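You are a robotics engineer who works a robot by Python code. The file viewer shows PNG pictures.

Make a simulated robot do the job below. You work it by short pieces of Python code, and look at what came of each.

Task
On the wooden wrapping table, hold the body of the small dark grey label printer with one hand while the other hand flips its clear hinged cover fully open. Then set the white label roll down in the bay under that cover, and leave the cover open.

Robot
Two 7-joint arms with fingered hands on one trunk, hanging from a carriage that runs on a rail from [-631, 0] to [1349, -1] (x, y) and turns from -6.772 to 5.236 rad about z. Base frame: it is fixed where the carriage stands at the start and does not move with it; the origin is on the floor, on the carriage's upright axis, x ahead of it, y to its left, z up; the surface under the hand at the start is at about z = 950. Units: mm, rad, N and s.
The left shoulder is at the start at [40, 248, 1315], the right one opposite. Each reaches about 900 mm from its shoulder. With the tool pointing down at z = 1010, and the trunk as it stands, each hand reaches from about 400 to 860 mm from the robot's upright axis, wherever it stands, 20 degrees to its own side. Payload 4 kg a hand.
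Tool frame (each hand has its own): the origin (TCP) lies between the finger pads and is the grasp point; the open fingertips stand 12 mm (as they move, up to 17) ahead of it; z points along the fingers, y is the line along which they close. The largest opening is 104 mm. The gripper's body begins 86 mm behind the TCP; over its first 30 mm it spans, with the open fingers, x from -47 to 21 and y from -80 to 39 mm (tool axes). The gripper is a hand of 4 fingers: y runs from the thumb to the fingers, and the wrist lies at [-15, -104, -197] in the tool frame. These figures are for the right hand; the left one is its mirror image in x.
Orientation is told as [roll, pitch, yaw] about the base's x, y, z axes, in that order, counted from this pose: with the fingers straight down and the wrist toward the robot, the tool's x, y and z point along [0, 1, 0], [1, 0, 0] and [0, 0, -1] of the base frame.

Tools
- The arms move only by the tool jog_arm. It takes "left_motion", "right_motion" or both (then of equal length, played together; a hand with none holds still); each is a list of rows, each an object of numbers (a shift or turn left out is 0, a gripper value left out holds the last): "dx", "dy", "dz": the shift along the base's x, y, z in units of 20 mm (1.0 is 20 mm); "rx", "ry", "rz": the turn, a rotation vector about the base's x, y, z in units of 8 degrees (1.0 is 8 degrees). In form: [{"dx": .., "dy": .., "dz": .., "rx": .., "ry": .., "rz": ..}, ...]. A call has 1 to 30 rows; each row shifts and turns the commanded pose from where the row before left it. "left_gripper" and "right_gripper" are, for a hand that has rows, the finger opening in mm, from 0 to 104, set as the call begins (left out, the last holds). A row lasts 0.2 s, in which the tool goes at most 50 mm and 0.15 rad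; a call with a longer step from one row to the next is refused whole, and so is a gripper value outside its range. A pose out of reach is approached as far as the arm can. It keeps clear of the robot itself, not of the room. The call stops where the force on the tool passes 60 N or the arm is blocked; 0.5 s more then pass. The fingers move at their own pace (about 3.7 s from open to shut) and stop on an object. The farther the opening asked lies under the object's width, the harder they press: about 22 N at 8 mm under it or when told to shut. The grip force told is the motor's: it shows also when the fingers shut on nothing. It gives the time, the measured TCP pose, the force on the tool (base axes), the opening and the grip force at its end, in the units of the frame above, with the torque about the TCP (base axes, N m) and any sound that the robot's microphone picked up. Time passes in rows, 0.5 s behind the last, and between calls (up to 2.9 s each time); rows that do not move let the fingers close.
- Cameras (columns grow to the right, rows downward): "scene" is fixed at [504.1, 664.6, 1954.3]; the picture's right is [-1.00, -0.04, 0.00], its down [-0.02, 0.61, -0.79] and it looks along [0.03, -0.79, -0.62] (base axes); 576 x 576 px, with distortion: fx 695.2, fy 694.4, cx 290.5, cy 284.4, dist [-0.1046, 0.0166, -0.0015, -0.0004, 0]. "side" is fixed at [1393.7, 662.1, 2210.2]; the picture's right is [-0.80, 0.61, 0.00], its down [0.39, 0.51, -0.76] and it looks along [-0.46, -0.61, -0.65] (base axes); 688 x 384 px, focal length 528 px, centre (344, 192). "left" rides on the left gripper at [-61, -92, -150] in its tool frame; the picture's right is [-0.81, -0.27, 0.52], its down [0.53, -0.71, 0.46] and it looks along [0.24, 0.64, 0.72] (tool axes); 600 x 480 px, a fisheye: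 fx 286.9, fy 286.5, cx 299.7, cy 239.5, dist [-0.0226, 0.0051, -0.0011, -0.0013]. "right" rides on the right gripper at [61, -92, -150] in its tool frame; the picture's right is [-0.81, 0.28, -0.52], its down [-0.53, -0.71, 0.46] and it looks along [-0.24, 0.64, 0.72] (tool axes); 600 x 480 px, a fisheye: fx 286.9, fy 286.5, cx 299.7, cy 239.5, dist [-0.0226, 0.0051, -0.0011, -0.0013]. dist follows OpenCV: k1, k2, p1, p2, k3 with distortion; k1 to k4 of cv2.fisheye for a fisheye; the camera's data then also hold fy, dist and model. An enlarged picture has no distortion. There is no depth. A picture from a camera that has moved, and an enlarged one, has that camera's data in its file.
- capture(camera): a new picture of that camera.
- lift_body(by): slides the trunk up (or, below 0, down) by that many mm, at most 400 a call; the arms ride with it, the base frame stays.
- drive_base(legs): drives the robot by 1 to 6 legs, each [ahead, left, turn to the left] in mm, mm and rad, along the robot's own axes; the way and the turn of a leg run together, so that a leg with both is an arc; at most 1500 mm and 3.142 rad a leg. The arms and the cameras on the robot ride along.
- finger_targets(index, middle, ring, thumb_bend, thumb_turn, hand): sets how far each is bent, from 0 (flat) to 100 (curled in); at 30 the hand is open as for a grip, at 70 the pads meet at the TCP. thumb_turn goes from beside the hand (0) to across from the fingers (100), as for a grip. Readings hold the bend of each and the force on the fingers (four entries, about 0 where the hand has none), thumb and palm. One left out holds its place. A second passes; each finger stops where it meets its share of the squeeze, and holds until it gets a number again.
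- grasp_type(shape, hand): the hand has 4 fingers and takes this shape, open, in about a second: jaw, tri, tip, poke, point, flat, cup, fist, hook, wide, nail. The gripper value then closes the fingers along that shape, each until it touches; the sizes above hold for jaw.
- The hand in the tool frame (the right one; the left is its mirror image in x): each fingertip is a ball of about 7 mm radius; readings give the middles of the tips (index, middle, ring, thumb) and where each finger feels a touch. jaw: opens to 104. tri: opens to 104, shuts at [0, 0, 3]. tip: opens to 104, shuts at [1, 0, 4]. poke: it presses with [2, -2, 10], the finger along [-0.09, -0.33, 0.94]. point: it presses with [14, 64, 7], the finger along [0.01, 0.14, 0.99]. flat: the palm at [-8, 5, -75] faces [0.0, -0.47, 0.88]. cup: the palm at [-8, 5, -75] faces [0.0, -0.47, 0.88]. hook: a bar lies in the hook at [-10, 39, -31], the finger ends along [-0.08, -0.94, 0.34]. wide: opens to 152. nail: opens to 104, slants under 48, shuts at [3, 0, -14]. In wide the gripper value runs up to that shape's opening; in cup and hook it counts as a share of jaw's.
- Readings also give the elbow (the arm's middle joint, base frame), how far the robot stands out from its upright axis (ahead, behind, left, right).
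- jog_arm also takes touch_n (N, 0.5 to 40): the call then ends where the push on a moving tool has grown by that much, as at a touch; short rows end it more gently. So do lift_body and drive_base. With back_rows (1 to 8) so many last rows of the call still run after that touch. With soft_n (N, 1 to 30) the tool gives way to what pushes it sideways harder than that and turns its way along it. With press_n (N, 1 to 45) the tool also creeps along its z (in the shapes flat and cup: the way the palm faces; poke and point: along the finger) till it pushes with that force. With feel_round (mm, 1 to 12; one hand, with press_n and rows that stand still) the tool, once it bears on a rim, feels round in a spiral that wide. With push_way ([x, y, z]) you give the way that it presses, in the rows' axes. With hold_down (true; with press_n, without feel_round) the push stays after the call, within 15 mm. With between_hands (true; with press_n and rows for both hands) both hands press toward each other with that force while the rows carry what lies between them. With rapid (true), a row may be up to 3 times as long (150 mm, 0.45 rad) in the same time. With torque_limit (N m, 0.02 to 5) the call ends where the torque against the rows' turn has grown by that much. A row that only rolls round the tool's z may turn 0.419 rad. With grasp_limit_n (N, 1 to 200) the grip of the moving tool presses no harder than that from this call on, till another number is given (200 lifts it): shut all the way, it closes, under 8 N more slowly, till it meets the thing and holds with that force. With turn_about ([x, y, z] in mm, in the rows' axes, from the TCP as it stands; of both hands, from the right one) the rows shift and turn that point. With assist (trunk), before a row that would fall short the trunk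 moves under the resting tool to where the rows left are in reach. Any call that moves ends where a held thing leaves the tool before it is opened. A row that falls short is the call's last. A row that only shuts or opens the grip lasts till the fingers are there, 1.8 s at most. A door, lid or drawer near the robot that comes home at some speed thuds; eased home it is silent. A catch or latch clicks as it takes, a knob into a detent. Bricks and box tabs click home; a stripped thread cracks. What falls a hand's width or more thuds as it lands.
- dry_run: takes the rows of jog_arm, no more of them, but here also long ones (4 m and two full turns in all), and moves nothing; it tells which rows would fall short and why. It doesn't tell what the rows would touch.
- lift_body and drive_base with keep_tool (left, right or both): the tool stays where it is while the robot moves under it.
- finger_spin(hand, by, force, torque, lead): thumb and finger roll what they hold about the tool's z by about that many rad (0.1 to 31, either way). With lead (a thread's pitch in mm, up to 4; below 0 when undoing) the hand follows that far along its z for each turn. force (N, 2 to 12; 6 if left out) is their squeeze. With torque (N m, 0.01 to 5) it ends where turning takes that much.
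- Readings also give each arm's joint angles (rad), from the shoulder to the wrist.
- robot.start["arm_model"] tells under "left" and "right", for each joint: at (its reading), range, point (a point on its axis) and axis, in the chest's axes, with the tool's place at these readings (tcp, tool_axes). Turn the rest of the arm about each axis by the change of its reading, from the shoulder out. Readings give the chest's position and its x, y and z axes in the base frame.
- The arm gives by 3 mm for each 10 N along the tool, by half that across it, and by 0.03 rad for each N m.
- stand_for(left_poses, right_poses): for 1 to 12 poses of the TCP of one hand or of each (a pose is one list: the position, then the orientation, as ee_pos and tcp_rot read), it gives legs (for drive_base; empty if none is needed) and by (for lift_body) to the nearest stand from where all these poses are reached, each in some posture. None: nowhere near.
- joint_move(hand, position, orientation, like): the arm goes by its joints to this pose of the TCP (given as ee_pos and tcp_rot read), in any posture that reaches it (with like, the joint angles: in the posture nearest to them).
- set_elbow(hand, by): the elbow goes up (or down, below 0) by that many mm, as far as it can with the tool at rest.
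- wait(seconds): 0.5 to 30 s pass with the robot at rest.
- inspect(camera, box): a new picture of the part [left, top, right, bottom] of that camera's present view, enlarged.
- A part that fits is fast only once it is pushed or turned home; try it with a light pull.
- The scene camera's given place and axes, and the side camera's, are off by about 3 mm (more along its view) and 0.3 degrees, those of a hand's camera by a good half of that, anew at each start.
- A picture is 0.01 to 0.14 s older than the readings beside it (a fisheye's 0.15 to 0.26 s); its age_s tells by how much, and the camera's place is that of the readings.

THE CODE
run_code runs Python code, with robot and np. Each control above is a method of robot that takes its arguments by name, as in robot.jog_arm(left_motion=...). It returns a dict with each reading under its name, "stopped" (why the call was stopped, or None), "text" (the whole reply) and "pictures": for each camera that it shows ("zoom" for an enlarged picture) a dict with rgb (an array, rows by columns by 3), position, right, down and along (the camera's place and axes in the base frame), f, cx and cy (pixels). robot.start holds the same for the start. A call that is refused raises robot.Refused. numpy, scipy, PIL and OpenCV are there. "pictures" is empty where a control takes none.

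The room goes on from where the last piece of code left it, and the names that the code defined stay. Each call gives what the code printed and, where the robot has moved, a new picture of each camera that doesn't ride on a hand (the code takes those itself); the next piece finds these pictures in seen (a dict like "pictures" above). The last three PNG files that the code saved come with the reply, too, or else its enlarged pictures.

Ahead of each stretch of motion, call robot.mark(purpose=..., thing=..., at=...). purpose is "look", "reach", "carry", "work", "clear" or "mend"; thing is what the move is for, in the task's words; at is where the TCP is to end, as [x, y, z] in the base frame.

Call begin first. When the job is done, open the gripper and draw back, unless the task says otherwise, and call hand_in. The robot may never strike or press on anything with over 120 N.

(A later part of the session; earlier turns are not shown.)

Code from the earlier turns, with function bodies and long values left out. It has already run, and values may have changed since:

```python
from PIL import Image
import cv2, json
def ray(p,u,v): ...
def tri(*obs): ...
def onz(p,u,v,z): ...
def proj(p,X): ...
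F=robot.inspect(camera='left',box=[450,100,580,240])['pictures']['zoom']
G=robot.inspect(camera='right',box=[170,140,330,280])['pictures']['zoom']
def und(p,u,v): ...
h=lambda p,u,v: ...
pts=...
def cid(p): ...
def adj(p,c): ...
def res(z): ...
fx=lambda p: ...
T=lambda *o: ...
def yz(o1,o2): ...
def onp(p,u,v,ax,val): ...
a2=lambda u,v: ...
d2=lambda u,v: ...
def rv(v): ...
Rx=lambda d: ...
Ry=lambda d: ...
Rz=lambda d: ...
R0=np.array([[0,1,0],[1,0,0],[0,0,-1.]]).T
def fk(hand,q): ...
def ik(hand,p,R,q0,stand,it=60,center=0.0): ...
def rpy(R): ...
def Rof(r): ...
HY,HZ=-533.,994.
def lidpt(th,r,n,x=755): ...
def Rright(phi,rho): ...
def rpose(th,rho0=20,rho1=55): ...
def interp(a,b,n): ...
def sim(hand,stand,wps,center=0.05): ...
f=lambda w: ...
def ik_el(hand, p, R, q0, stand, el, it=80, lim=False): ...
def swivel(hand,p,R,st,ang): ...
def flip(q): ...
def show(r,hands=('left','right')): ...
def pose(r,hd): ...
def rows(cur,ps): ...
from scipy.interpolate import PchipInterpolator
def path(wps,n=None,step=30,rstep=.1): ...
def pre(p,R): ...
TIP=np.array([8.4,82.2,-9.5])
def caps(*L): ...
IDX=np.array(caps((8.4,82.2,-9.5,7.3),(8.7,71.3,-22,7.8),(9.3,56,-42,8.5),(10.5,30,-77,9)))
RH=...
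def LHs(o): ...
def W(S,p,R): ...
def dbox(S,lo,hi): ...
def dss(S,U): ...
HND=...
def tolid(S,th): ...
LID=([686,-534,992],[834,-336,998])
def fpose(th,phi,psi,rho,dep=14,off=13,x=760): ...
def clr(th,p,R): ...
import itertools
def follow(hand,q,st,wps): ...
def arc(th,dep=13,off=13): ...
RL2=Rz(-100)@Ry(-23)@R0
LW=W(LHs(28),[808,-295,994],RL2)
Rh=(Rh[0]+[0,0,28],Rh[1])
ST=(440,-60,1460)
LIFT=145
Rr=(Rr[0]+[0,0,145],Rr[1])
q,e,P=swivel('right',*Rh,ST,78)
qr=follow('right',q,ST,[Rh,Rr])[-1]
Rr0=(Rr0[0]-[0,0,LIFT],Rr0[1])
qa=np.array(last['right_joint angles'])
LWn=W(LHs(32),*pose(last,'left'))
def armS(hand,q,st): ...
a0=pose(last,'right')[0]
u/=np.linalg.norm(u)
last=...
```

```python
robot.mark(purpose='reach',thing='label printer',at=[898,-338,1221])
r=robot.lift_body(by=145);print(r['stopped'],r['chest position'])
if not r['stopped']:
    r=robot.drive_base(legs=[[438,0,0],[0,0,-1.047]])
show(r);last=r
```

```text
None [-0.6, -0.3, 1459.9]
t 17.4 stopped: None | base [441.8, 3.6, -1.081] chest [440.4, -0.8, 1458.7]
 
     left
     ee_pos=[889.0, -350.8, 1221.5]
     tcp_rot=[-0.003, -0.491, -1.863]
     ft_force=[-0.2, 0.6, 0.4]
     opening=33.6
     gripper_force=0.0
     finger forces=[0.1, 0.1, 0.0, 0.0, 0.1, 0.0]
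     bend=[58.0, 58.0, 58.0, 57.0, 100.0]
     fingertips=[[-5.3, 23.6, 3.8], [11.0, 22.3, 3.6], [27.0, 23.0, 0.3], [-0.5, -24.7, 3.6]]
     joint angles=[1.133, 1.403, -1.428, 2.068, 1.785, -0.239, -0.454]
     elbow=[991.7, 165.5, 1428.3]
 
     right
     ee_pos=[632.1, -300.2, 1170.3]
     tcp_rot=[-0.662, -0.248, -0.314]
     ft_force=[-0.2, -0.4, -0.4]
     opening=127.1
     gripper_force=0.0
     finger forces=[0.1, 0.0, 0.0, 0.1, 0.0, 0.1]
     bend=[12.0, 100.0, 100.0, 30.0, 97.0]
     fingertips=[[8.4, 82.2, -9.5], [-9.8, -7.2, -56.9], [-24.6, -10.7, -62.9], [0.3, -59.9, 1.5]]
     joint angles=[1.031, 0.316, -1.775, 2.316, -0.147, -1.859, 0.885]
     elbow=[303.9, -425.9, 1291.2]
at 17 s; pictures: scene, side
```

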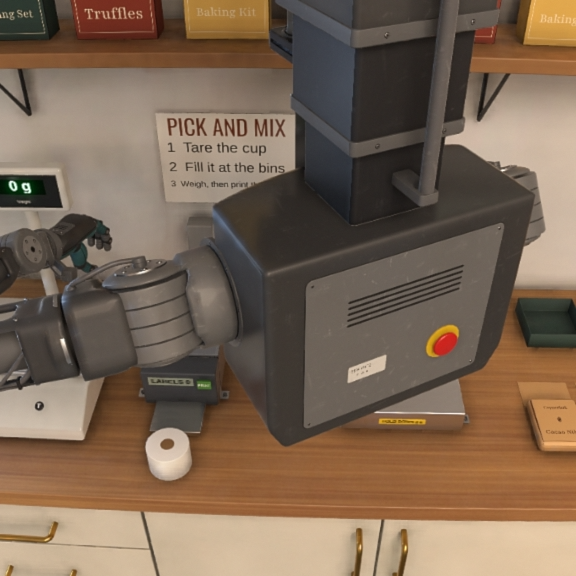

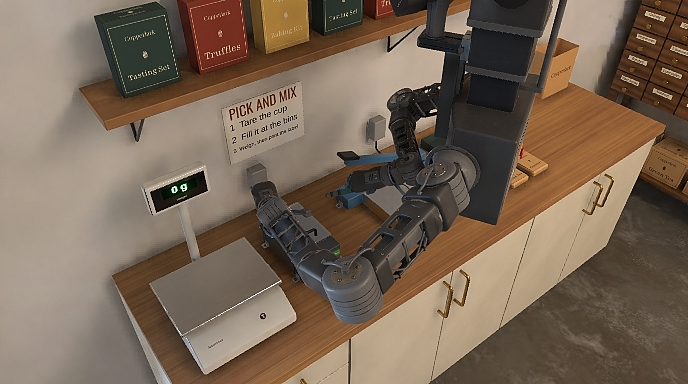

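```python
ax=np.array(last['chest axes']);ST=(440.4,np.degrees(np.arctan2(ax[0,1],ax[0,0])),1459);print(ST)
def fproj(p,X):
    d=(np.atleast_2d(X)-p['position'])@np.c_[p['right'],p['down'],p['along']];rr=np.hypot(d[:,0],d[:,1]);t=np.arctan2(rr,d[:,2])
    td=t*(1-.0226*t**2+.0051*t**4-.0011*t**6-.0013*t**8)/np.maximum(rr,1e-9)
    return np.c_[299.7+286.9*td*d[:,0],239.5+286.5*td*d[:,1]]
def look(cam,X,half=60):
    p=robot.capture(camera=cam)['pictures'][cam];u,v=fproj(p,X)[0]
    u=int(np.clip(u,half,600-half));v=int(np.clip(v,half,480-half))
    return p,robot.inspect(camera=cam,box=[u-half,v-half,u+half,v+half])['pictures']['zoom']
def model_lines(th=0):
    f=lambda L:[(Rx(th)@(np.array(x,float)-[0,HY,HZ])+[0,HY,HZ]) for x in L]
    return [f([(730,-360,998),(730,-360,1028),(790,-360,1028),(790,-360,998)]),f([(686,-534,998),(834,-534,998),(834,-336,998),(686,-336,998),(686,-534,998)]),
            [(685,-335,991),(685,-284,991),(834,-284,991),(834,-335,991)],[(819,-284,978),(729,-284,978),(729,-284,958),(819,-284,958),(819,-284,978)]]
def over(z,lines,s=1.5):
    im=cv2.resize(z['rgb'],None,fx=s,fy=s,interpolation=cv2.INTER_CUBIC)
    for L in lines:
        uv=np.array([proj(z,x) for x in L])*s+(s-1)/2
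        cv2.polylines(im,[np.int32(uv*16)],False,(255,60,60),1,cv2.LINE_AA,4)
    return im
pl_,zl=look('left',[770,-340,1000],70);pr_,zr=look('right',[770,-340,1000],70)
Image.fromarray(np.hstack([pl_['rgb'],pr_['rgb']])).save('w.png')
Image.fromarray(np.hstack([over(zl,model_lines()),over(zr,model_lines())])).save('z.png')
cl=pose(last,'left');cr=pose(last,'right')
Lhov=(np.array([808,-293,1022.]),RL2)
psl=path([cl,([825,-300,1110],RL2),Lhov],n=12);psr=path([cr,Rh],n=12)
_=follow('left',np.array(last['left_joint angles']),ST,[cl]+psl[1::2])
_=follow('right',np.array(last['right_joint angles']),ST,[cr]+psr[3::4]+[arc(t) for t in (0,30,60,90,110)])
print(robot.dry_run(left_motion=rows(cl,psl),right_motion=rows(cr,psr))['text'])
```

```text
(440.4, np.float64(-61.687214887222424), 1459)
    left [ 1.12  1.4  -1.41  2.07  1.78 -0.24 -0.44] 0.0 [ 992.  164. 1427.] [ 957. -178. 1346.]
    left [ 1.11  1.42 -1.46  2.13  1.5  -0.2  -0.18] 0.0 [ 990.  169. 1427.] [ 940. -167. 1332.]
    left [ 0.91  1.43 -1.36  2.21  0.79 -0.2   0.47] 0.0 [ 987.  177. 1417.] [ 908. -147. 1302.]
    left [ 0.64  1.39 -1.2   2.23  0.33 -0.26  0.84] 0.0 [ 983.  178. 1396.] [ 881. -135. 1269.]
    left [ 0.46  1.32 -1.12  2.2   0.09 -0.29  0.99] 0.0 [ 977.  176. 1368.] [ 864. -129. 1231.]
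    left [ 0.3   1.23 -1.05  2.12 -0.08 -0.27  1.06] 0.0 [ 965.  175. 1335.] [ 855. -126. 1186.]
    left [ 0.24  1.17 -1.02  2.06 -0.15 -0.24  1.07] 0.0 [ 957.  174. 1318.] [ 853. -125. 1163.]
    right [ 1.01  0.32 -1.76  2.31 -0.17 -1.86  0.86] 0.0 [ 303. -421. 1284.] [ 531. -152. 1304.]
    right [ 0.91  0.29 -1.77  2.21 -0.25 -1.82  0.84] 0.0 [ 302. -403. 1259.] [ 546. -148. 1268.]
    right [ 0.8   0.25 -1.77  2.05 -0.34 -1.77  0.84] 0.0 [ 304. -377. 1231.] [ 567. -143. 1220.]
    right [ 0.71  0.22 -1.75  1.92 -0.41 -1.72  0.84] 0.0 [ 304. -354. 1210.] [ 583. -140. 1183.]
    right [ 0.62  0.12 -1.66  1.61 -0.47 -1.62  0.83] 0.0 [ 323. -322. 1193.] [ 632. -166. 1127.]
    right [ 0.49  0.08 -1.34  1.73 -0.53 -1.68  0.95] 0.0 [ 320. -291. 1175.] [ 657. -192. 1211.]
    right [ 0.4  -0.09 -0.84  1.78 -0.28 -1.68  1.13] 0.0 [ 353. -255. 1171.] [ 669. -302. 1322.]
    right [ 0.67 -0.15 -0.44  1.48  0.24 -1.78  1.22] 0.0 [ 399. -317. 1226.] [ 665. -483. 1388.]
    right [ 0.96 -0.11 -0.32  0.94  0.59 -1.73  1.21] 0.0 [ 413. -379. 1300.] [ 663. -615. 1381.]
every row is in reach
left fingertips at the last pose, as now bent (base frame): [[799.0, -315.0, 1027.0], [816.0, -318.0, 1027.0], [832.0, -319.0, 1031.0], [812.0, -273.0, 1010.0]]
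right fingertips at the last pose, as now bent (base frame): [[738.0, -319.0, 1064.0], [656.0, -266.0, 1093.0], [648.0, -271.0, 1107.0], [605.0, -279.0, 1034.0]]
at 17 s; pictures: scene, side, w.png, z.png
```

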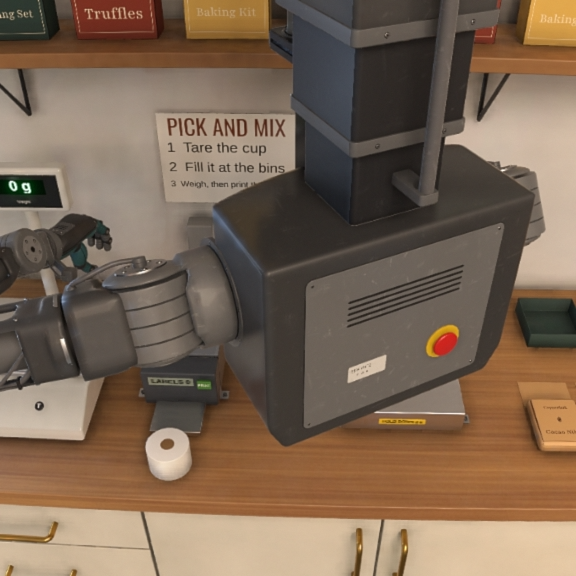

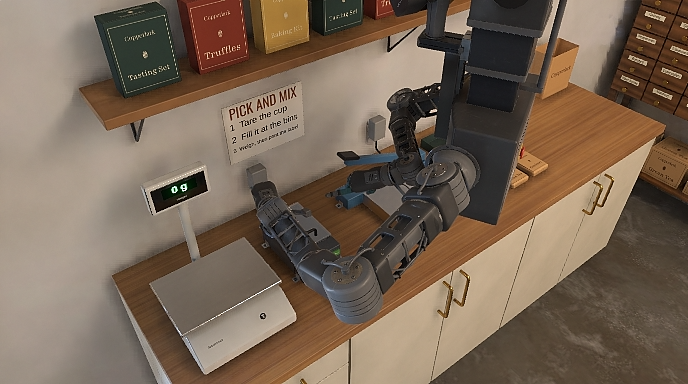

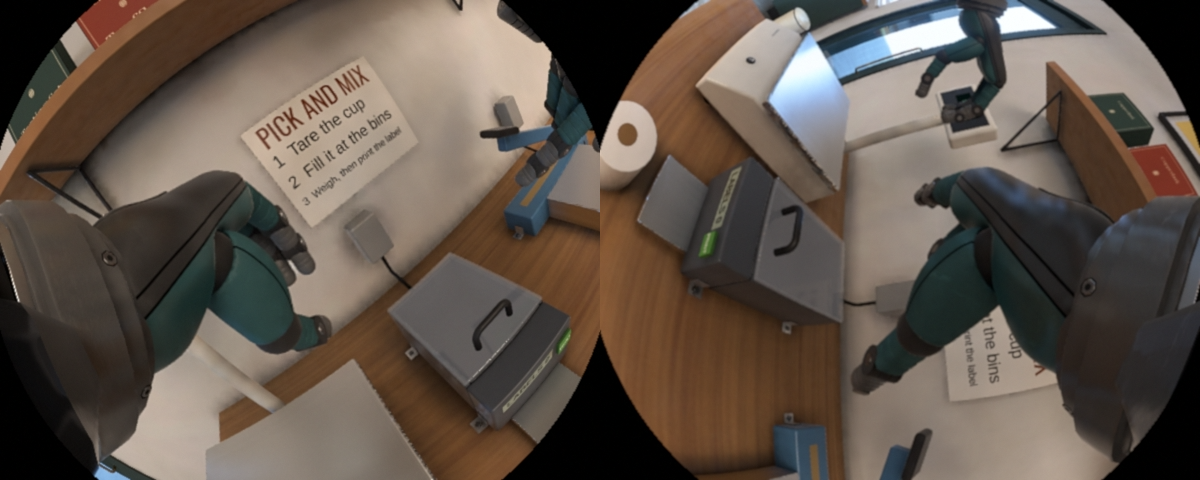

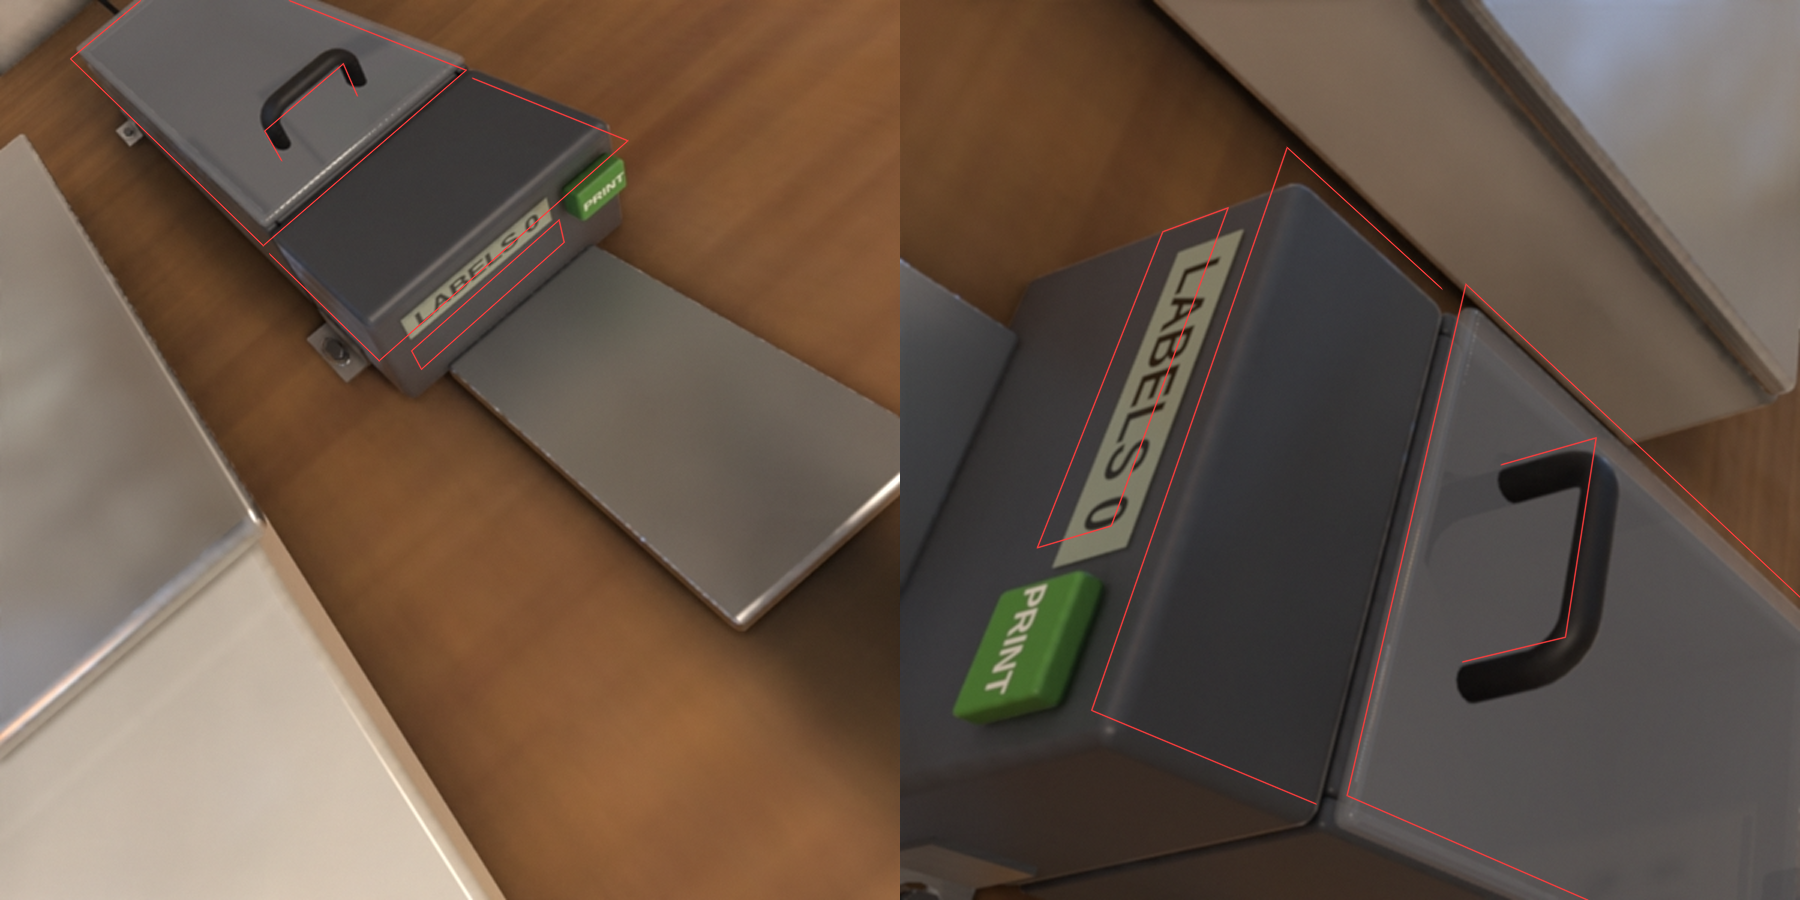

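```python
zL=lambda u,v:(zl,(u-.25)/1.5,(v-.25)/1.5);zR=lambda u,v:(zr,(u-900-.25)/1.5,(v-.25)/1.5)
new={'dispTL':[zL(401,319),zR(1243,230)],'dispBR':[zL(552,219),zR(1053,566)],'foot+x':[zL(282,143),zR(1509,484)],'foot-x':[zL(357,81),zR(1468,684)],'lid front+x':[zL(264,224),zR(1477,310)],'lid front-x':[zL(464,59),zR(1350,817)]}
for n,o in new.items():print(n,tri(*o),T(*pts[n])[0])
for hd,p in(('left',pl_),('right',pr_)):
    c=pose(last,hd);print(hd,c[1].T@(p['position']-c[0]),c[1].T@p['along'],p['age_s'])
for hd,p in(('left',F),('right',G)):
    c=pose(robot.start,hd);print(hd,c[1].T@(p['position']-c[0]),c[1].T@p['along'])
# fingertips of the left hand as the fixed cameras see them
tips=np.array(last['left_fingertips'])@cl[1].T+cl[0];tipr=np.array(last['right_fingertips'])@cr[1].T+cr[0]
z1=robot.inspect(camera='scene',box=[40,195,136,291])['pictures']['zoom'];z2=robot.inspect(camera='side',box=[310,155,400,215])['pictures']['zoom']
def dots(z,X):
    im=z['rgb'].copy()
    for x in X:
        u,v=proj(z,x);cv2.circle(im,(int(u*16),int(v*16)),int(16*7.3*z['f']/((x-z['position'])@z['along'])),(255,0,0),1,cv2.LINE_AA,4)
    return im
Image.fromarray(dots(fx(z1),tips)).save('t1.png');Image.fromarray(dots(fx(z2),tipr)).save('t2.png')
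```

```text
dispTL (array([ 812.7, -289. ,  982.1]), [2.2, 2.2]) [ 818.9 -284.2  977.9]
dispBR (array([ 724.3, -287.9,  962.3]), [2.0, 2.0]) [ 729.4 -284.5  958. ]
foot+x (array([ 782.9, -362.4, 1002. ]), [1.7, 1.7]) [ 789.6 -359.5  997.1]
foot-x (array([ 723.6, -362.5, 1000.8]), [1.5, 1.5]) [ 729.9 -360.1  997.6]
lid front+x (array([ 825.9, -339.9, 1001.3]), [1.0, 1.0]) [ 833.  -336.4  995.9]
lid front-x (array([ 681.2, -338.4,  999.1]), [1.0, 1.0]) [ 686.1 -335.9  996.6]
left [ -61.05435578  -90.68934415 -148.54914506] [0.24290556 0.64483446 0.72460884] 0.236
right [  59.72542305  -92.91599641 -148.43396327] [-0.24375862  0.64306694  0.72597494] 0.167
left [ -61.35593849  -93.06155349 -151.06143146] [0.24353086 0.64604458 0.72334389]
right [  61.6436462   -91.98980787 -148.55378195] [-0.24362031  0.64423166  0.72488858]
at 17 s; pictures: t1.png, t2.png
```

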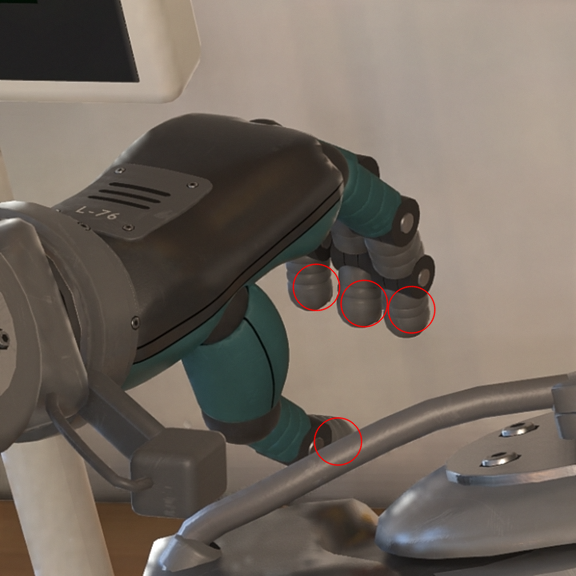

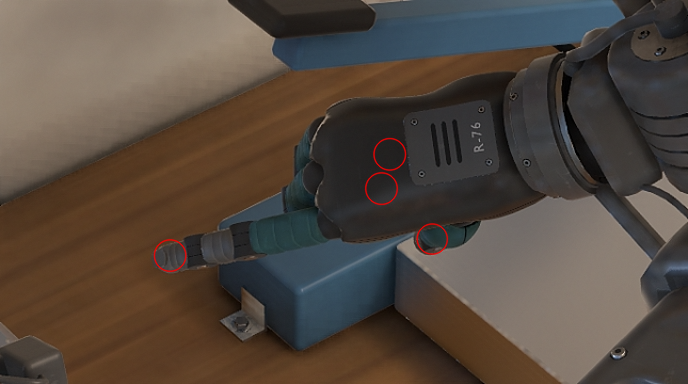

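```python
Lhov=(np.array([806,-294,1024.]),RL2);Rh2=(Rh[0]+[-3,-1,0],Rh[1])
psl=path([cl,([825,-300,1110],RL2),Lhov],n=11);psr=path([cr,Rh2],n=11)
t=robot.dry_run(right_motion=rows(cr,psr[2::2]+[arc(t) for t in range(0,111,5)]))['text'];print(t)
if t.startswith('every'):
    robot.mark(purpose='reach',thing='body of the label printer',at=[806,-294,1024])
    r=robot.jog_arm(left_motion=rows(cl,psl),right_motion=rows(cr,psr));show(r);prev=last;last=r
    pl2,zl2=look('left',[770,-330,1005],70);pr2,zr2=look('right',[770,-330,1005],70)
    Image.fromarray(np.hstack([pl2['rgb'],pr2['rgb']])).save('w.png')
    Image.fromarray(np.hstack([over(zl2,model_lines()),over(zr2,model_lines())])).save('z.png')
```

```text
every row is in reach
right fingertips at the last pose, as now bent (base frame): [[764.0, -610.0, 1135.0], [726.0, -580.0, 1225.0], [709.0, -578.0, 1227.0], [758.0, -508.0, 1234.0]]
t 20.0 stopped: None | base [441.8, 3.6, -1.081] chest [440.4, 0.0, 1458.4]
 
     left
     ee_pos=[806.7, -295.3, 1022.4]
     tcp_rot=[0.007, -0.403, -1.75]
     ft_force=[-0.5, -0.1, 0.3]
     opening=33.6
     gripper_force=0.1
     finger forces=[0.0, 0.0, 0.1, 0.1, 0.1, 0.0]
     bend=[58.0, 58.0, 58.0, 57.0, 100.0]
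     fingertips=[[-5.3, 23.6, 3.8], [11.0, 22.3, 3.6], [27.0, 23.0, 0.3], [-0.5, -24.7, 3.6]]
     joint angles=[0.262, 1.175, -1.037, 2.061, -0.168, -0.246, 1.091]
     elbow=[958.0, 171.5, 1316.3]
 
     right
     ee_pos=[655.7, -300.9, 1046.1]
     tcp_rot=[-0.713, -0.189, -0.392]
     ft_force=[0.0, -0.6, -0.4]
     opening=127.1
     gripper_force=0.1
     finger forces=[0.1, 0.0, 0.0, 0.1, 0.0, 0.0]
     bend=[12.0, 100.0, 100.0, 30.0, 97.0]
     fingertips=[[8.4, 82.2, -9.5], [-9.8, -7.2, -56.9], [-24.6, -10.7, -62.9], [0.3, -59.9, 1.5]]
     joint angles=[0.89, 0.187, -1.902, 1.93, -0.25, -1.766, 1.004]
     elbow=[330.0, -385.7, 1245.8]
  > left joints allow a turn about the tool's z of: [4.887, -2.793]
  > right joints allow a turn about the tool's z of: [1.222, -3.316]
at 20 s; pictures: scene, side, w.png, z.png
```

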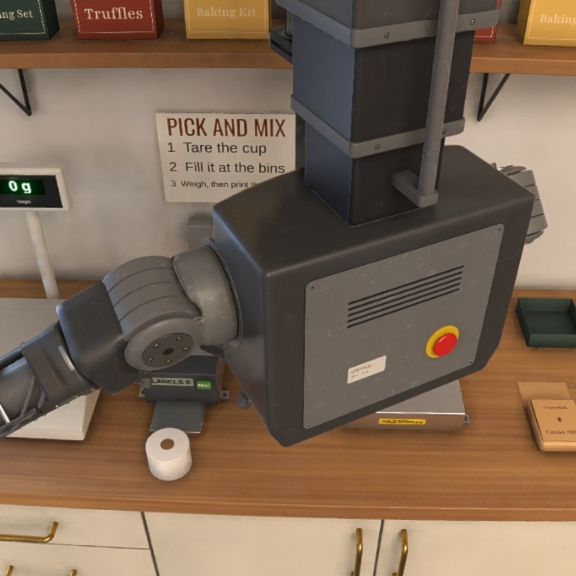

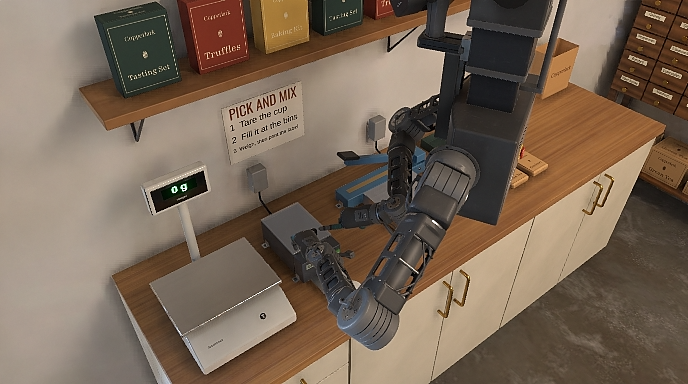

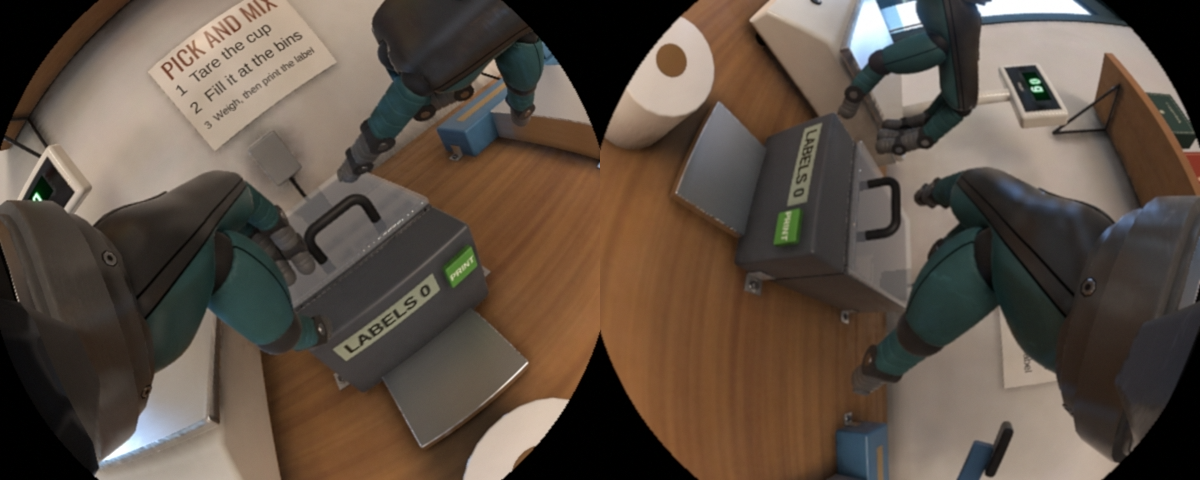

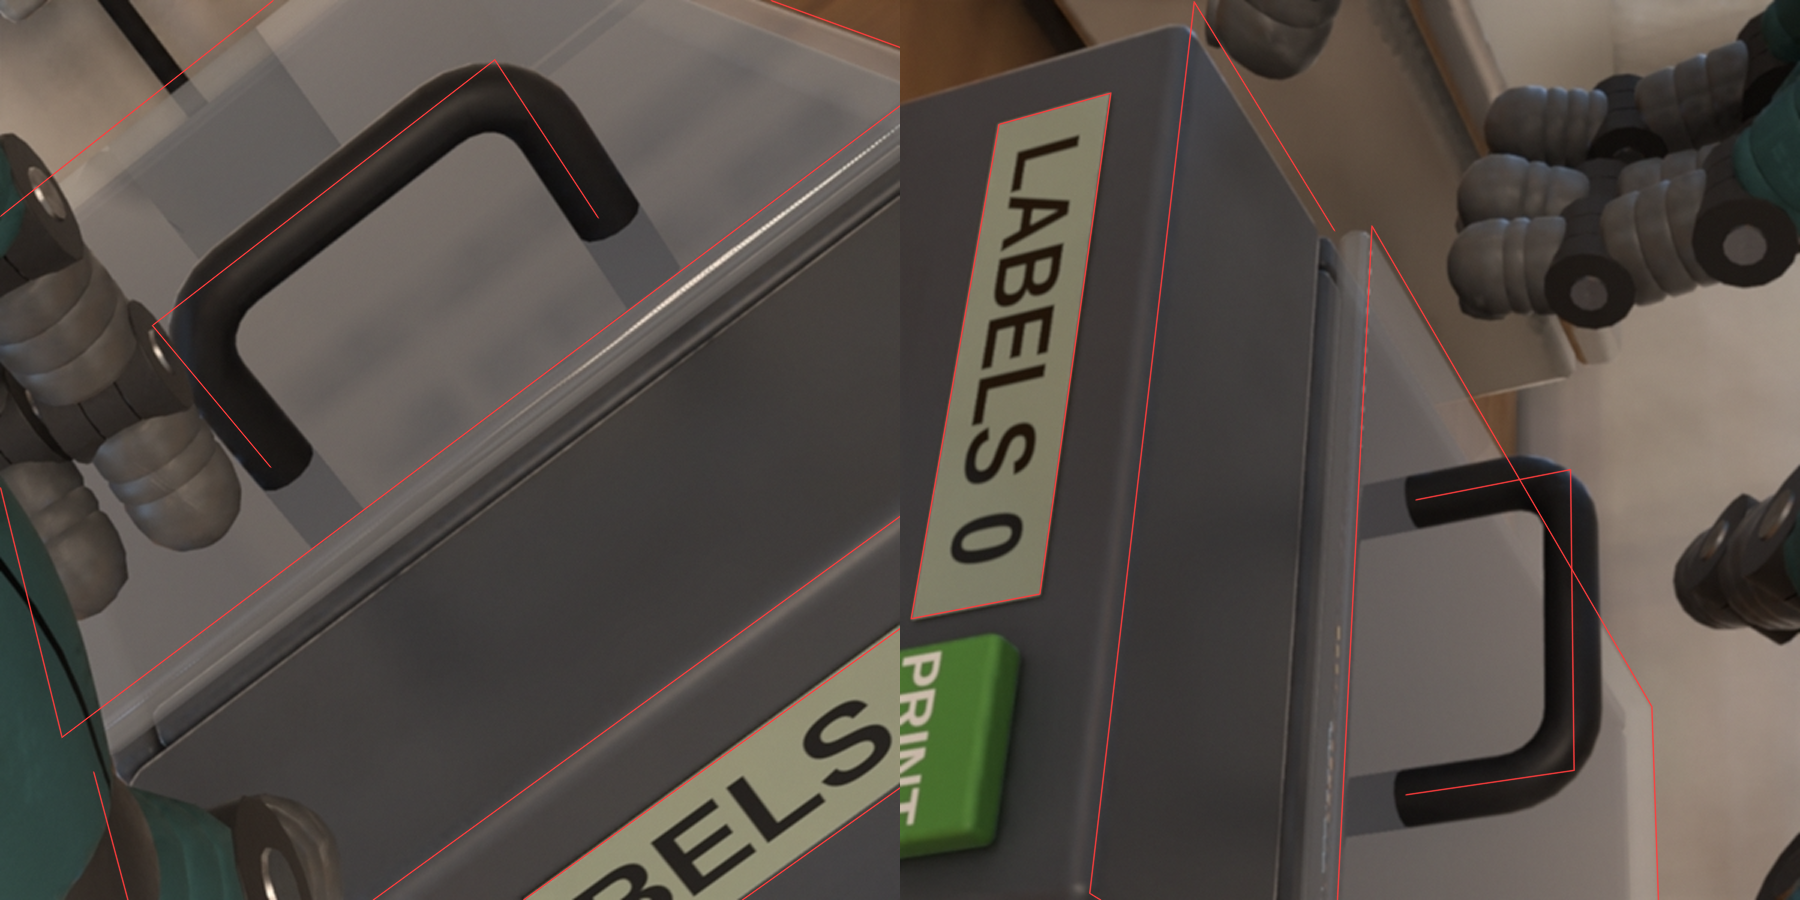

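```python
robot.mark(purpose='reach',thing='body of the label printer',at=[806,-293,992])
r=robot.jog_arm(left_motion=[dict(dy=.02,dz=-.25)]*3+[dict(dz=-.25)]*2+[dict(dz=-.12)]*5,touch_n=2.5);show(r,['left'])
if r['stopped'] and 986<r['left_ee_pos'][2]<997:
    robot.mark(purpose='work',thing='body of the label printer (hold it)',at=r['left_ee_pos'])
    r=robot.jog_arm(left_motion=[dict()]*5,left_gripper=24,grasp_limit_n=8,press_n=10,hold_down=True);show(r,['left'])
last=r
pr3,zr3=look('right',[790,-310,1000],60)
Image.fromarray(over(zr3,[])).save('z.png')
```

```text
t 22.4 stopped: stopped in row 10 (left hand): the force on the tool changed by as much as was asked; the commanded pose now lies on the row's line, as far along as the tool got | base [441.8, 3.6, -1.081] chest [440.4, 0.1, 1458.4]
 
     left
     ee_pos=[807.3, -293.9, 992.8]
     tcp_rot=[0.007, -0.403, -1.75]
     ft_force=[0.3, 0.6, 1.6]
     opening=33.7
     gripper_force=0.1
     finger forces=[0.0, 0.8, 0.1, 0.1, 0.0, 0.0]
     bend=[58.0, 58.0, 58.0, 57.0, 100.0]
     fingertips=[[-5.3, 23.6, 3.8], [11.0, 22.3, 3.6], [27.0, 23.0, 0.3], [-0.5, -24.7, 3.6]]
     joint angles=[0.18, 1.107, -0.984, 1.977, -0.241, -0.201, 1.096]
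     elbow=[946.9, 175.0, 1296.3]
  > left_touch: [-, [7.9, 21.2, 12.3], -, -]
  > left joints allow a turn about the tool's z of: [4.712, -2.793]
  > stopped in row 10 (left hand): the force on the tool changed by as much as was asked; the commanded pose now lies on the row's line, as far along as the tool got
t 24.4 stopped: None | base [441.8, 3.6, -1.081] chest [440.6, 0.3, 1458.4]
 
     left
     ee_pos=[807.3, -294.5, 993.2]
     tcp_rot=[0.004, -0.412, -1.753]
     ft_force=[-0.2, 4.2, 8.9]
     opening=25.4
     gripper_force=4.4
     finger forces=[5.7, 2.7, 0.0, 0.0, 3.5, 0.0]
     bend=[63.0, 62.0, 65.0, 60.0, 100.0]
     fingertips=[[-5.8, 17.0, 3.4], [11.7, 17.8, 3.0], [27.0, 13.8, -0.4], [-0.9, -18.0, 1.7]]
     joint angles=[0.176, 1.103, -0.977, 1.974, -0.244, -0.195, 1.096]
     elbow=[943.1, 172.9, 1295.7]
  > left_mean force: [-0.6, 3.89, 8.84]
  > left_still pressing with: 10
  > left_touch: [[-10.0, 17.1, 11.0], [8.4, 16.1, 11.5], -, [0.1, -11.7, 4.0]]
  > right_mean force: [-0.01, -0.02, 0.17]
  > left joints allow a turn about the tool's z of: [4.712, -2.793]
at 24 s; pictures: scene, side, z.png
```

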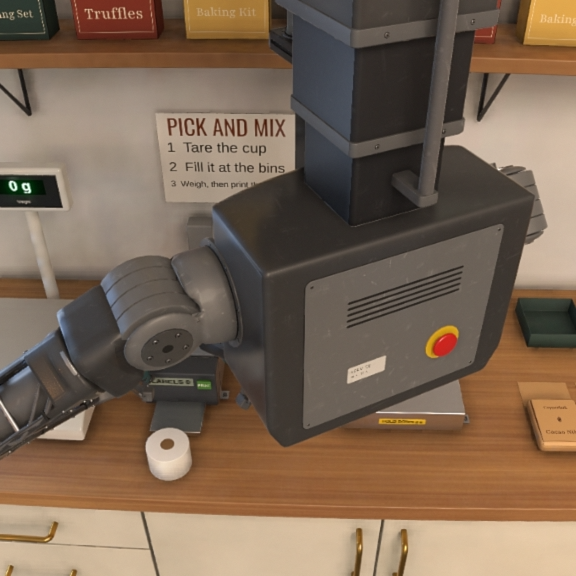

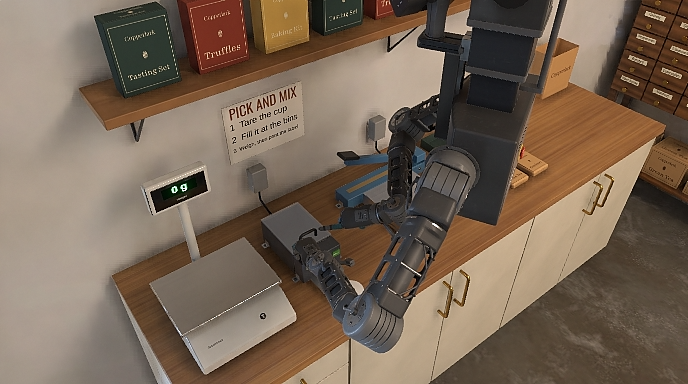

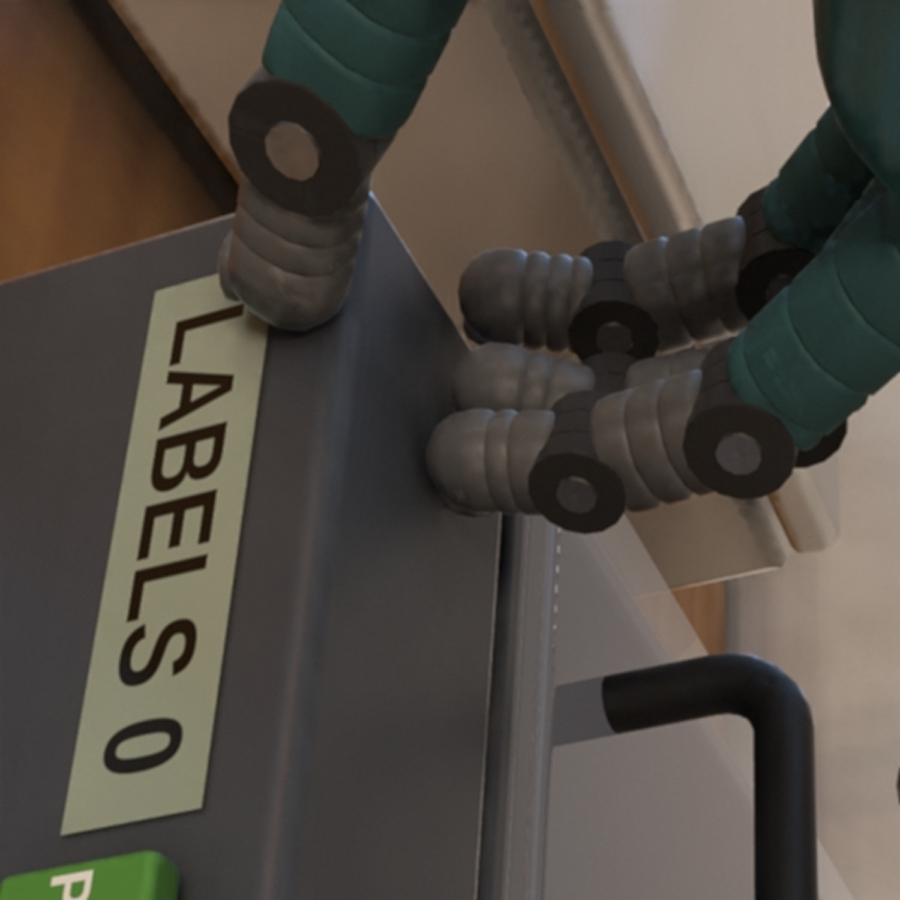

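```python
HZ=993.2
HND[:,2]-=.8;LID=([686,-534,991.2],[834,-336,997.2]);PB=([685,-533,900],[834,-284,990])
LW=W(LHs(25),*pose(last,'left'))
def mkarc(t1,rel1,psi1,ra,rb):
    fr=PchipInterpolator([0,t1,110,130],[26,rel1,-11,-12]);fp=PchipInterpolator([0,45,110,130],[22,psi1,18,18]);fo=PchipInterpolator([0,30,65,105,130],[28,ra,rb,105,105])
    return lambda th,dep=13,off=13:fpose(th,th+float(fr(th)),float(fp(th)),float(fo(th)),dep,off)
out=[]
for k in itertools.product((35,45,60),(-4,-8),(8,12,16),(28,35,50,65),(55,70,90)):
    a_=mkarc(*k);c=np.array([clr(t,*a_(t)) for t in range(0,111,10)]).min(0)
    out.append((min(c[0],c[3]/2,c[4]/3),k,np.round(c,1)))
out.sort(key=lambda o:-o[0])
for o in out[:20]:print(o)
```

```text
(np.float64(4.911348213499035), (60, -4, 8, 65, 90), array([ 5.6, 20.7,  3.7, 12.9, 14.7, 19.3, 41. ]))
(np.float64(4.043688022524284), (60, -4, 8, 50, 90), array([ 4. , 20.7,  3.7, 12.9, 25.9, 19.3, 41. ]))
(np.float64(3.4847358507900275), (60, -4, 12, 65, 90), array([ 3.5, 20.7,  3.7, 12.9, 22.3, 19.3, 41. ]))
(np.float64(2.8624975626582003), (60, -4, 8, 35, 90), array([ 2.9, 20.7,  3.7, 12.9, 31.8, 19.3, 41. ]))
(np.float64(2.7313138594522712), (60, -8, 8, 65, 90), array([ 3.4, 20.7,  3.7, 12.9,  8.2, 19.3, 41. ]))
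(np.float64(2.677491057466682), (60, -4, 8, 28, 90), array([ 2.7, 20.7,  3.7, 12.9, 31.8, 19.3, 41. ]))
(np.float64(2.1558776541040174), (60, -8, 8, 50, 90), array([ 2.2, 20.7,  3.7, 12.9, 21.1, 19.3, 41. ]))
(np.float64(1.974936470211695), (45, -4, 8, 65, 90), array([ 3.2, 20.7,  3.7, 12.9,  5.9, 19.3, 39.5]))
(np.float64(1.8870972063279972), (60, -4, 12, 50, 90), array([ 1.9, 20.7,  3.7, 12.9, 31.8, 19.3, 41. ]))
(np.float64(1.7657520664493518), (45, -4, 8, 50, 90), array([ 1.8, 20.7,  3.7, 12.9, 19.5, 19.3, 41. ]))
(np.float64(1.2454313470077558), (60, -8, 12, 65, 90), array([ 1.2, 20.5,  3.7, 12.9, 16.7, 19.3, 40.9]))
(np.float64(1.0145001410437278), (60, -4, 16, 65, 90), array([ 1. , 20.7,  3.7, 12.9, 30.5, 19.3, 41. ]))
(np.float64(1.0047923597607191), (45, -4, 12, 65, 90), array([ 1. , 20.6,  3.7, 12.9, 14.8, 19.3, 39.6]))
(np.float64(0.8223190317652662), (45, -4, 8, 35, 90), array([ 0.8, 20.7,  3.7, 12.9, 31.6, 19.3, 41. ]))
(np.float64(0.7662398190812235), (45, -8, 8, 65, 90), array([ 1.1, 20.5,  3.7, 12.9,  2.3, 19.3, 36. ]))
(np.float64(0.5980263986315416), (35, -4, 8, 65, 90), array([ 0.9, 20.7,  3.7, 12.9,  1.8, 19.3, 35. ]))
(np.float64(0.5417047567372126), (60, -4, 8, 50, 70), array([ 0.5, 19.5,  3.7, 12.9, 24.3, 19.3, 41. ]))
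(np.float64(0.4278731412242518), (45, -4, 8, 28, 90), array([ 0.4, 20.5,  3.7, 12.9, 31.8, 19.3, 41. ]))
(np.float64(0.40460276013743623), (35, -4, 8, 50, 90), array([ 0.4, 20.5,  3.7, 12.9, 17.2, 19.3, 41. ]))
(np.float64(0.3620647977149929), (60, -8, 8, 35, 90), array([ 0.4, 20.3,  3.7, 12.9, 31.8, 19.3, 41. ]))
at 24 s; pictures: none, as the robot has not moved
```

```python
arc=mkarc(60,-4,8,52,90)
cr=pose(last,'right')
p_pre=arc(0,dep=-13,off=15.5);p_in=arc(0,dep=13,off=15.3)
ps=path([cr,(p_pre[0]+[-5,9,12],p_pre[1]),p_pre],n=5)
t=robot.dry_run(right_motion=rows(cr,ps+[p_in]+[arc(t) for t in range(0,111,5)]))['text'];print(t)
if t.startswith('every'):
    robot.mark(purpose='reach',thing="handle of the clear hinged cover",at=[float(v) for v in np.round(p_in[0])])
    r=robot.jog_arm(right_motion=rows(cr,ps));print(r['stopped'],r['right_ee_pos'],p_pre[0],r['right_ft_force'])
    if not r['stopped'] and np.linalg.norm(r['right_ft_force'])<2.5:
        r=robot.jog_arm(right_motion=rows(p_pre,interp(p_pre,p_in,6)),touch_n=2.5)
    show(r);last=r;c=pose(r,'right');print('tip',c[0]+c[1]@TIP,'wanted',p_in[0]+p_in[1]@TIP)
    pl2,zl2=look('left',[760,-355,1012],50);pr2,zr2=look('right',[760,-355,1012],50)
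    Image.fromarray(np.hstack([over(zl2,[]),over(zr2,[])])).save('z.png')
```

```text
every row is in reach
right fingertips at the last pose, as now bent (base frame): [[764.0, -610.0, 1135.0], [727.0, -580.0, 1225.0], [710.0, -578.0, 1227.0], [759.0, -508.0, 1234.0]]
None [677.1, -316.8, 1003.1] [ 677.35676029 -316.97649683 1003.58467043] [0.1, 0.4, 0.0]
t 27.6 stopped: None | base [441.8, 3.6, -1.081] chest [440.6, 0.3, 1458.6]
 
     left
     ee_pos=[807.3, -294.6, 993.2]
     tcp_rot=[0.004, -0.412, -1.753]
     ft_force=[-0.2, 3.5, 8.5]
     opening=26.0
     gripper_force=5.1
     finger forces=[5.9, 2.8, 0.0, 0.0, 3.2, 0.1]
     bend=[63.0, 62.0, 65.0, 60.0, 100.0]
     fingertips=[[-5.8, 17.0, 3.4], [11.7, 17.8, 3.0], [27.0, 13.8, -0.4], [-0.9, -18.0, 1.7]]
     joint angles=[0.175, 1.103, -0.976, 1.974, -0.246, -0.194, 1.098]
     elbow=[943.1, 172.9, 1295.7]
 
     right
     ee_pos=[688.3, -337.8, 993.6]
     tcp_rot=[-0.801, -0.179, -0.471]
     ft_force=[-0.4, -0.3, 0.5]
     opening=127.1
     gripper_force=0.0
     finger forces=[0.1, 0.0, 0.0, 0.1, 0.0, 0.0]
     bend=[12.0, 100.0, 100.0, 30.0, 97.0]
     fingertips=[[8.4, 82.2, -9.5], [-9.8, -7.2, -56.9], [-24.6, -10.7, -62.9], [0.3, -59.9, 1.5]]
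     joint angles=[0.84, 0.066, -1.894, 1.592, -0.255, -1.691, 1.028]
     elbow=[361.5, -357.7, 1231.5]
  > left_still pressing with: 10
  > left_touch: [[-11.1, 17.4, 11.0], [8.8, 15.7, 10.7], -, [-0.4, -12.0, 3.9]]
  > right joints allow a turn about the tool's z of: [0.873, -2.793]
tip [ 766.03558748 -363.16918997 1008.80633552] wanted [ 764.86988571 -364.12643672 1008.16459265]
at 28 s; pictures: scene, side, z.png
```

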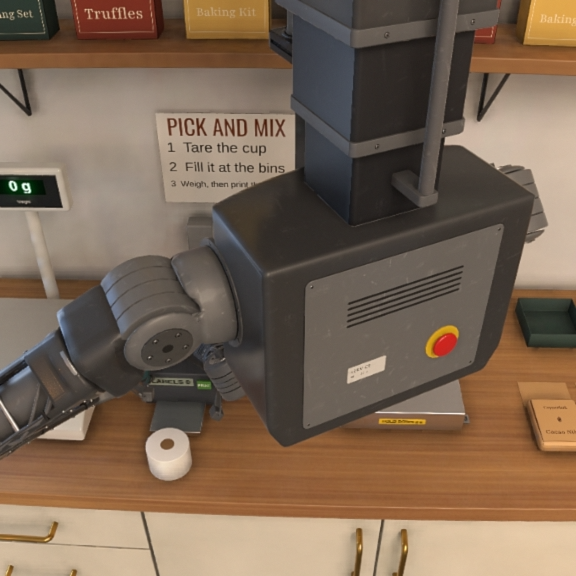

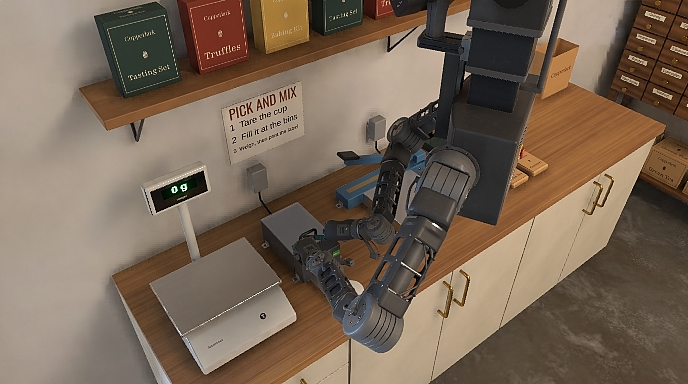

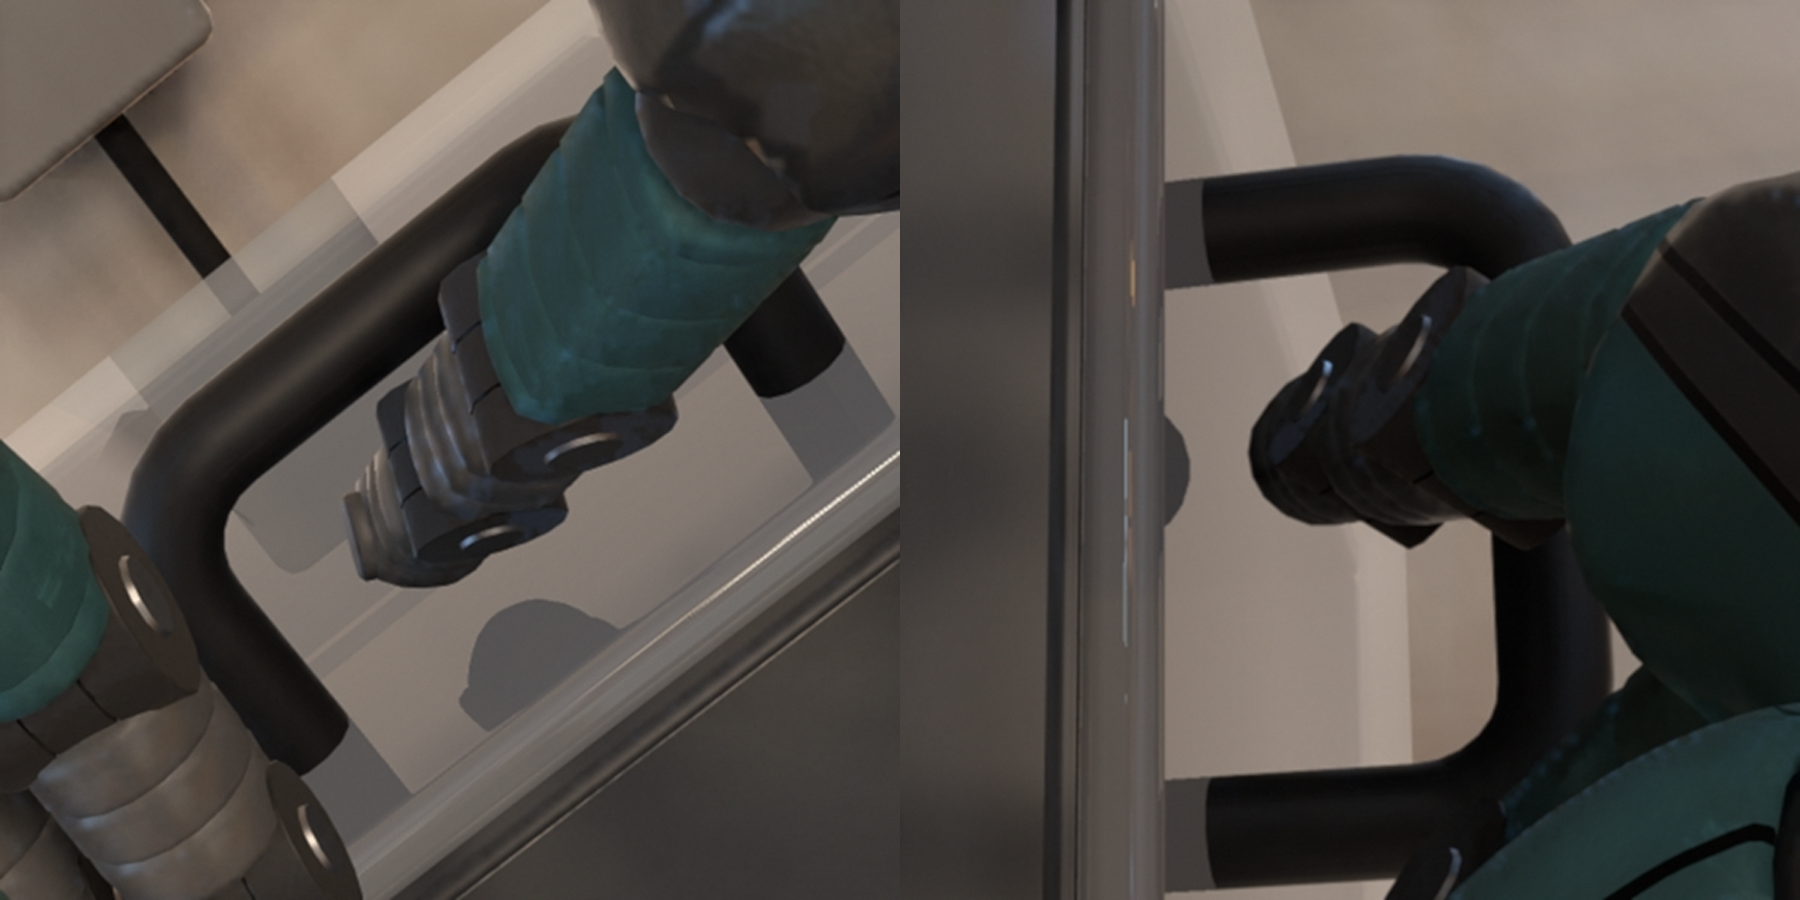

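```python
def brief(r):
    print('t',r['time'],r['stopped'],'| R F',r['right_ft_force'],'ff',r['right_finger forces'],'tip',r['right_fingertips'][0],'touch',r.get('right_touch'),'q',r['right_joint angles'],'el',r['right_elbow'],'| L F',r['left_ft_force'],r['left_finger forces'],r.get('left_still pressing with'),[l for l in r['text'].splitlines() if 'sound' in l])
robot.mark(purpose='work',thing='clear hinged cover (flip it open)',at=[float(v) for v in np.round(arc(105)[0])])
ps=[arc(t,dep=14) for t in (0,1.5,3,4.5,6,7.5)]
r=robot.jog_arm(right_motion=rows(p_in,ps),touch_n=12);brief(r);th=7.5;cmd=ps[-1]
if not r['stopped'] and np.linalg.norm(r['right_ft_force'])<7 and np.linalg.norm(np.array(r['right_fingertips'][0])-TIP)<5:
    ps=[arc(t,dep=14) for t in (9.5,12.5,16,20,24,28,32,36,40,44,48,52,56,60,63,65)]
    r=robot.jog_arm(right_motion=rows(cmd,ps));brief(r);th=65;cmd=ps[-1]
last=r;c=pose(r,'right');print('tip',c[0]+c[1]@TIP,'wanted',cmd[0]+cmd[1]@TIP)
X=lidpt(th,173,20,760)
pl2,zl2=look('left',X,70);pr2,zr2=look('right',X,60)
zs=robot.inspect(camera='side',box=[225,140,385,280])['pictures']['zoom']
Image.fromarray(np.hstack([over(zl2,model_lines(th)[:2]),over(zr2,model_lines(th)[:2])])).save('z.png')
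Image.fromarray(over(fx(zs),model_lines(th)[:2],2)).save('s.png')
```

```text
t 29.1 None | R F [0.1, 0.2, -1.9] ff [1.0, 0.1, 0.1, 0.0, 0.0, 0.0] tip [8.8, 88.0, -15.2] touch [[3.8, 82.8, -26.1], None, None, None] q [0.831, 0.073, -1.803, 1.642, -0.209, -1.744, 1.044] el [358.7, -360.8, 1234.4] | L F [-0.4, 3.6, 7.4] [6.0, 2.9, 0.0, 0.0, 3.2, 0.1] 10 []
tip [ 765.00039676 -370.8580535  1032.06080454] wanted [ 764.40793663 -371.42705151 1031.73572978]
at 29 s; pictures: scene, side, z.png, s.png
```

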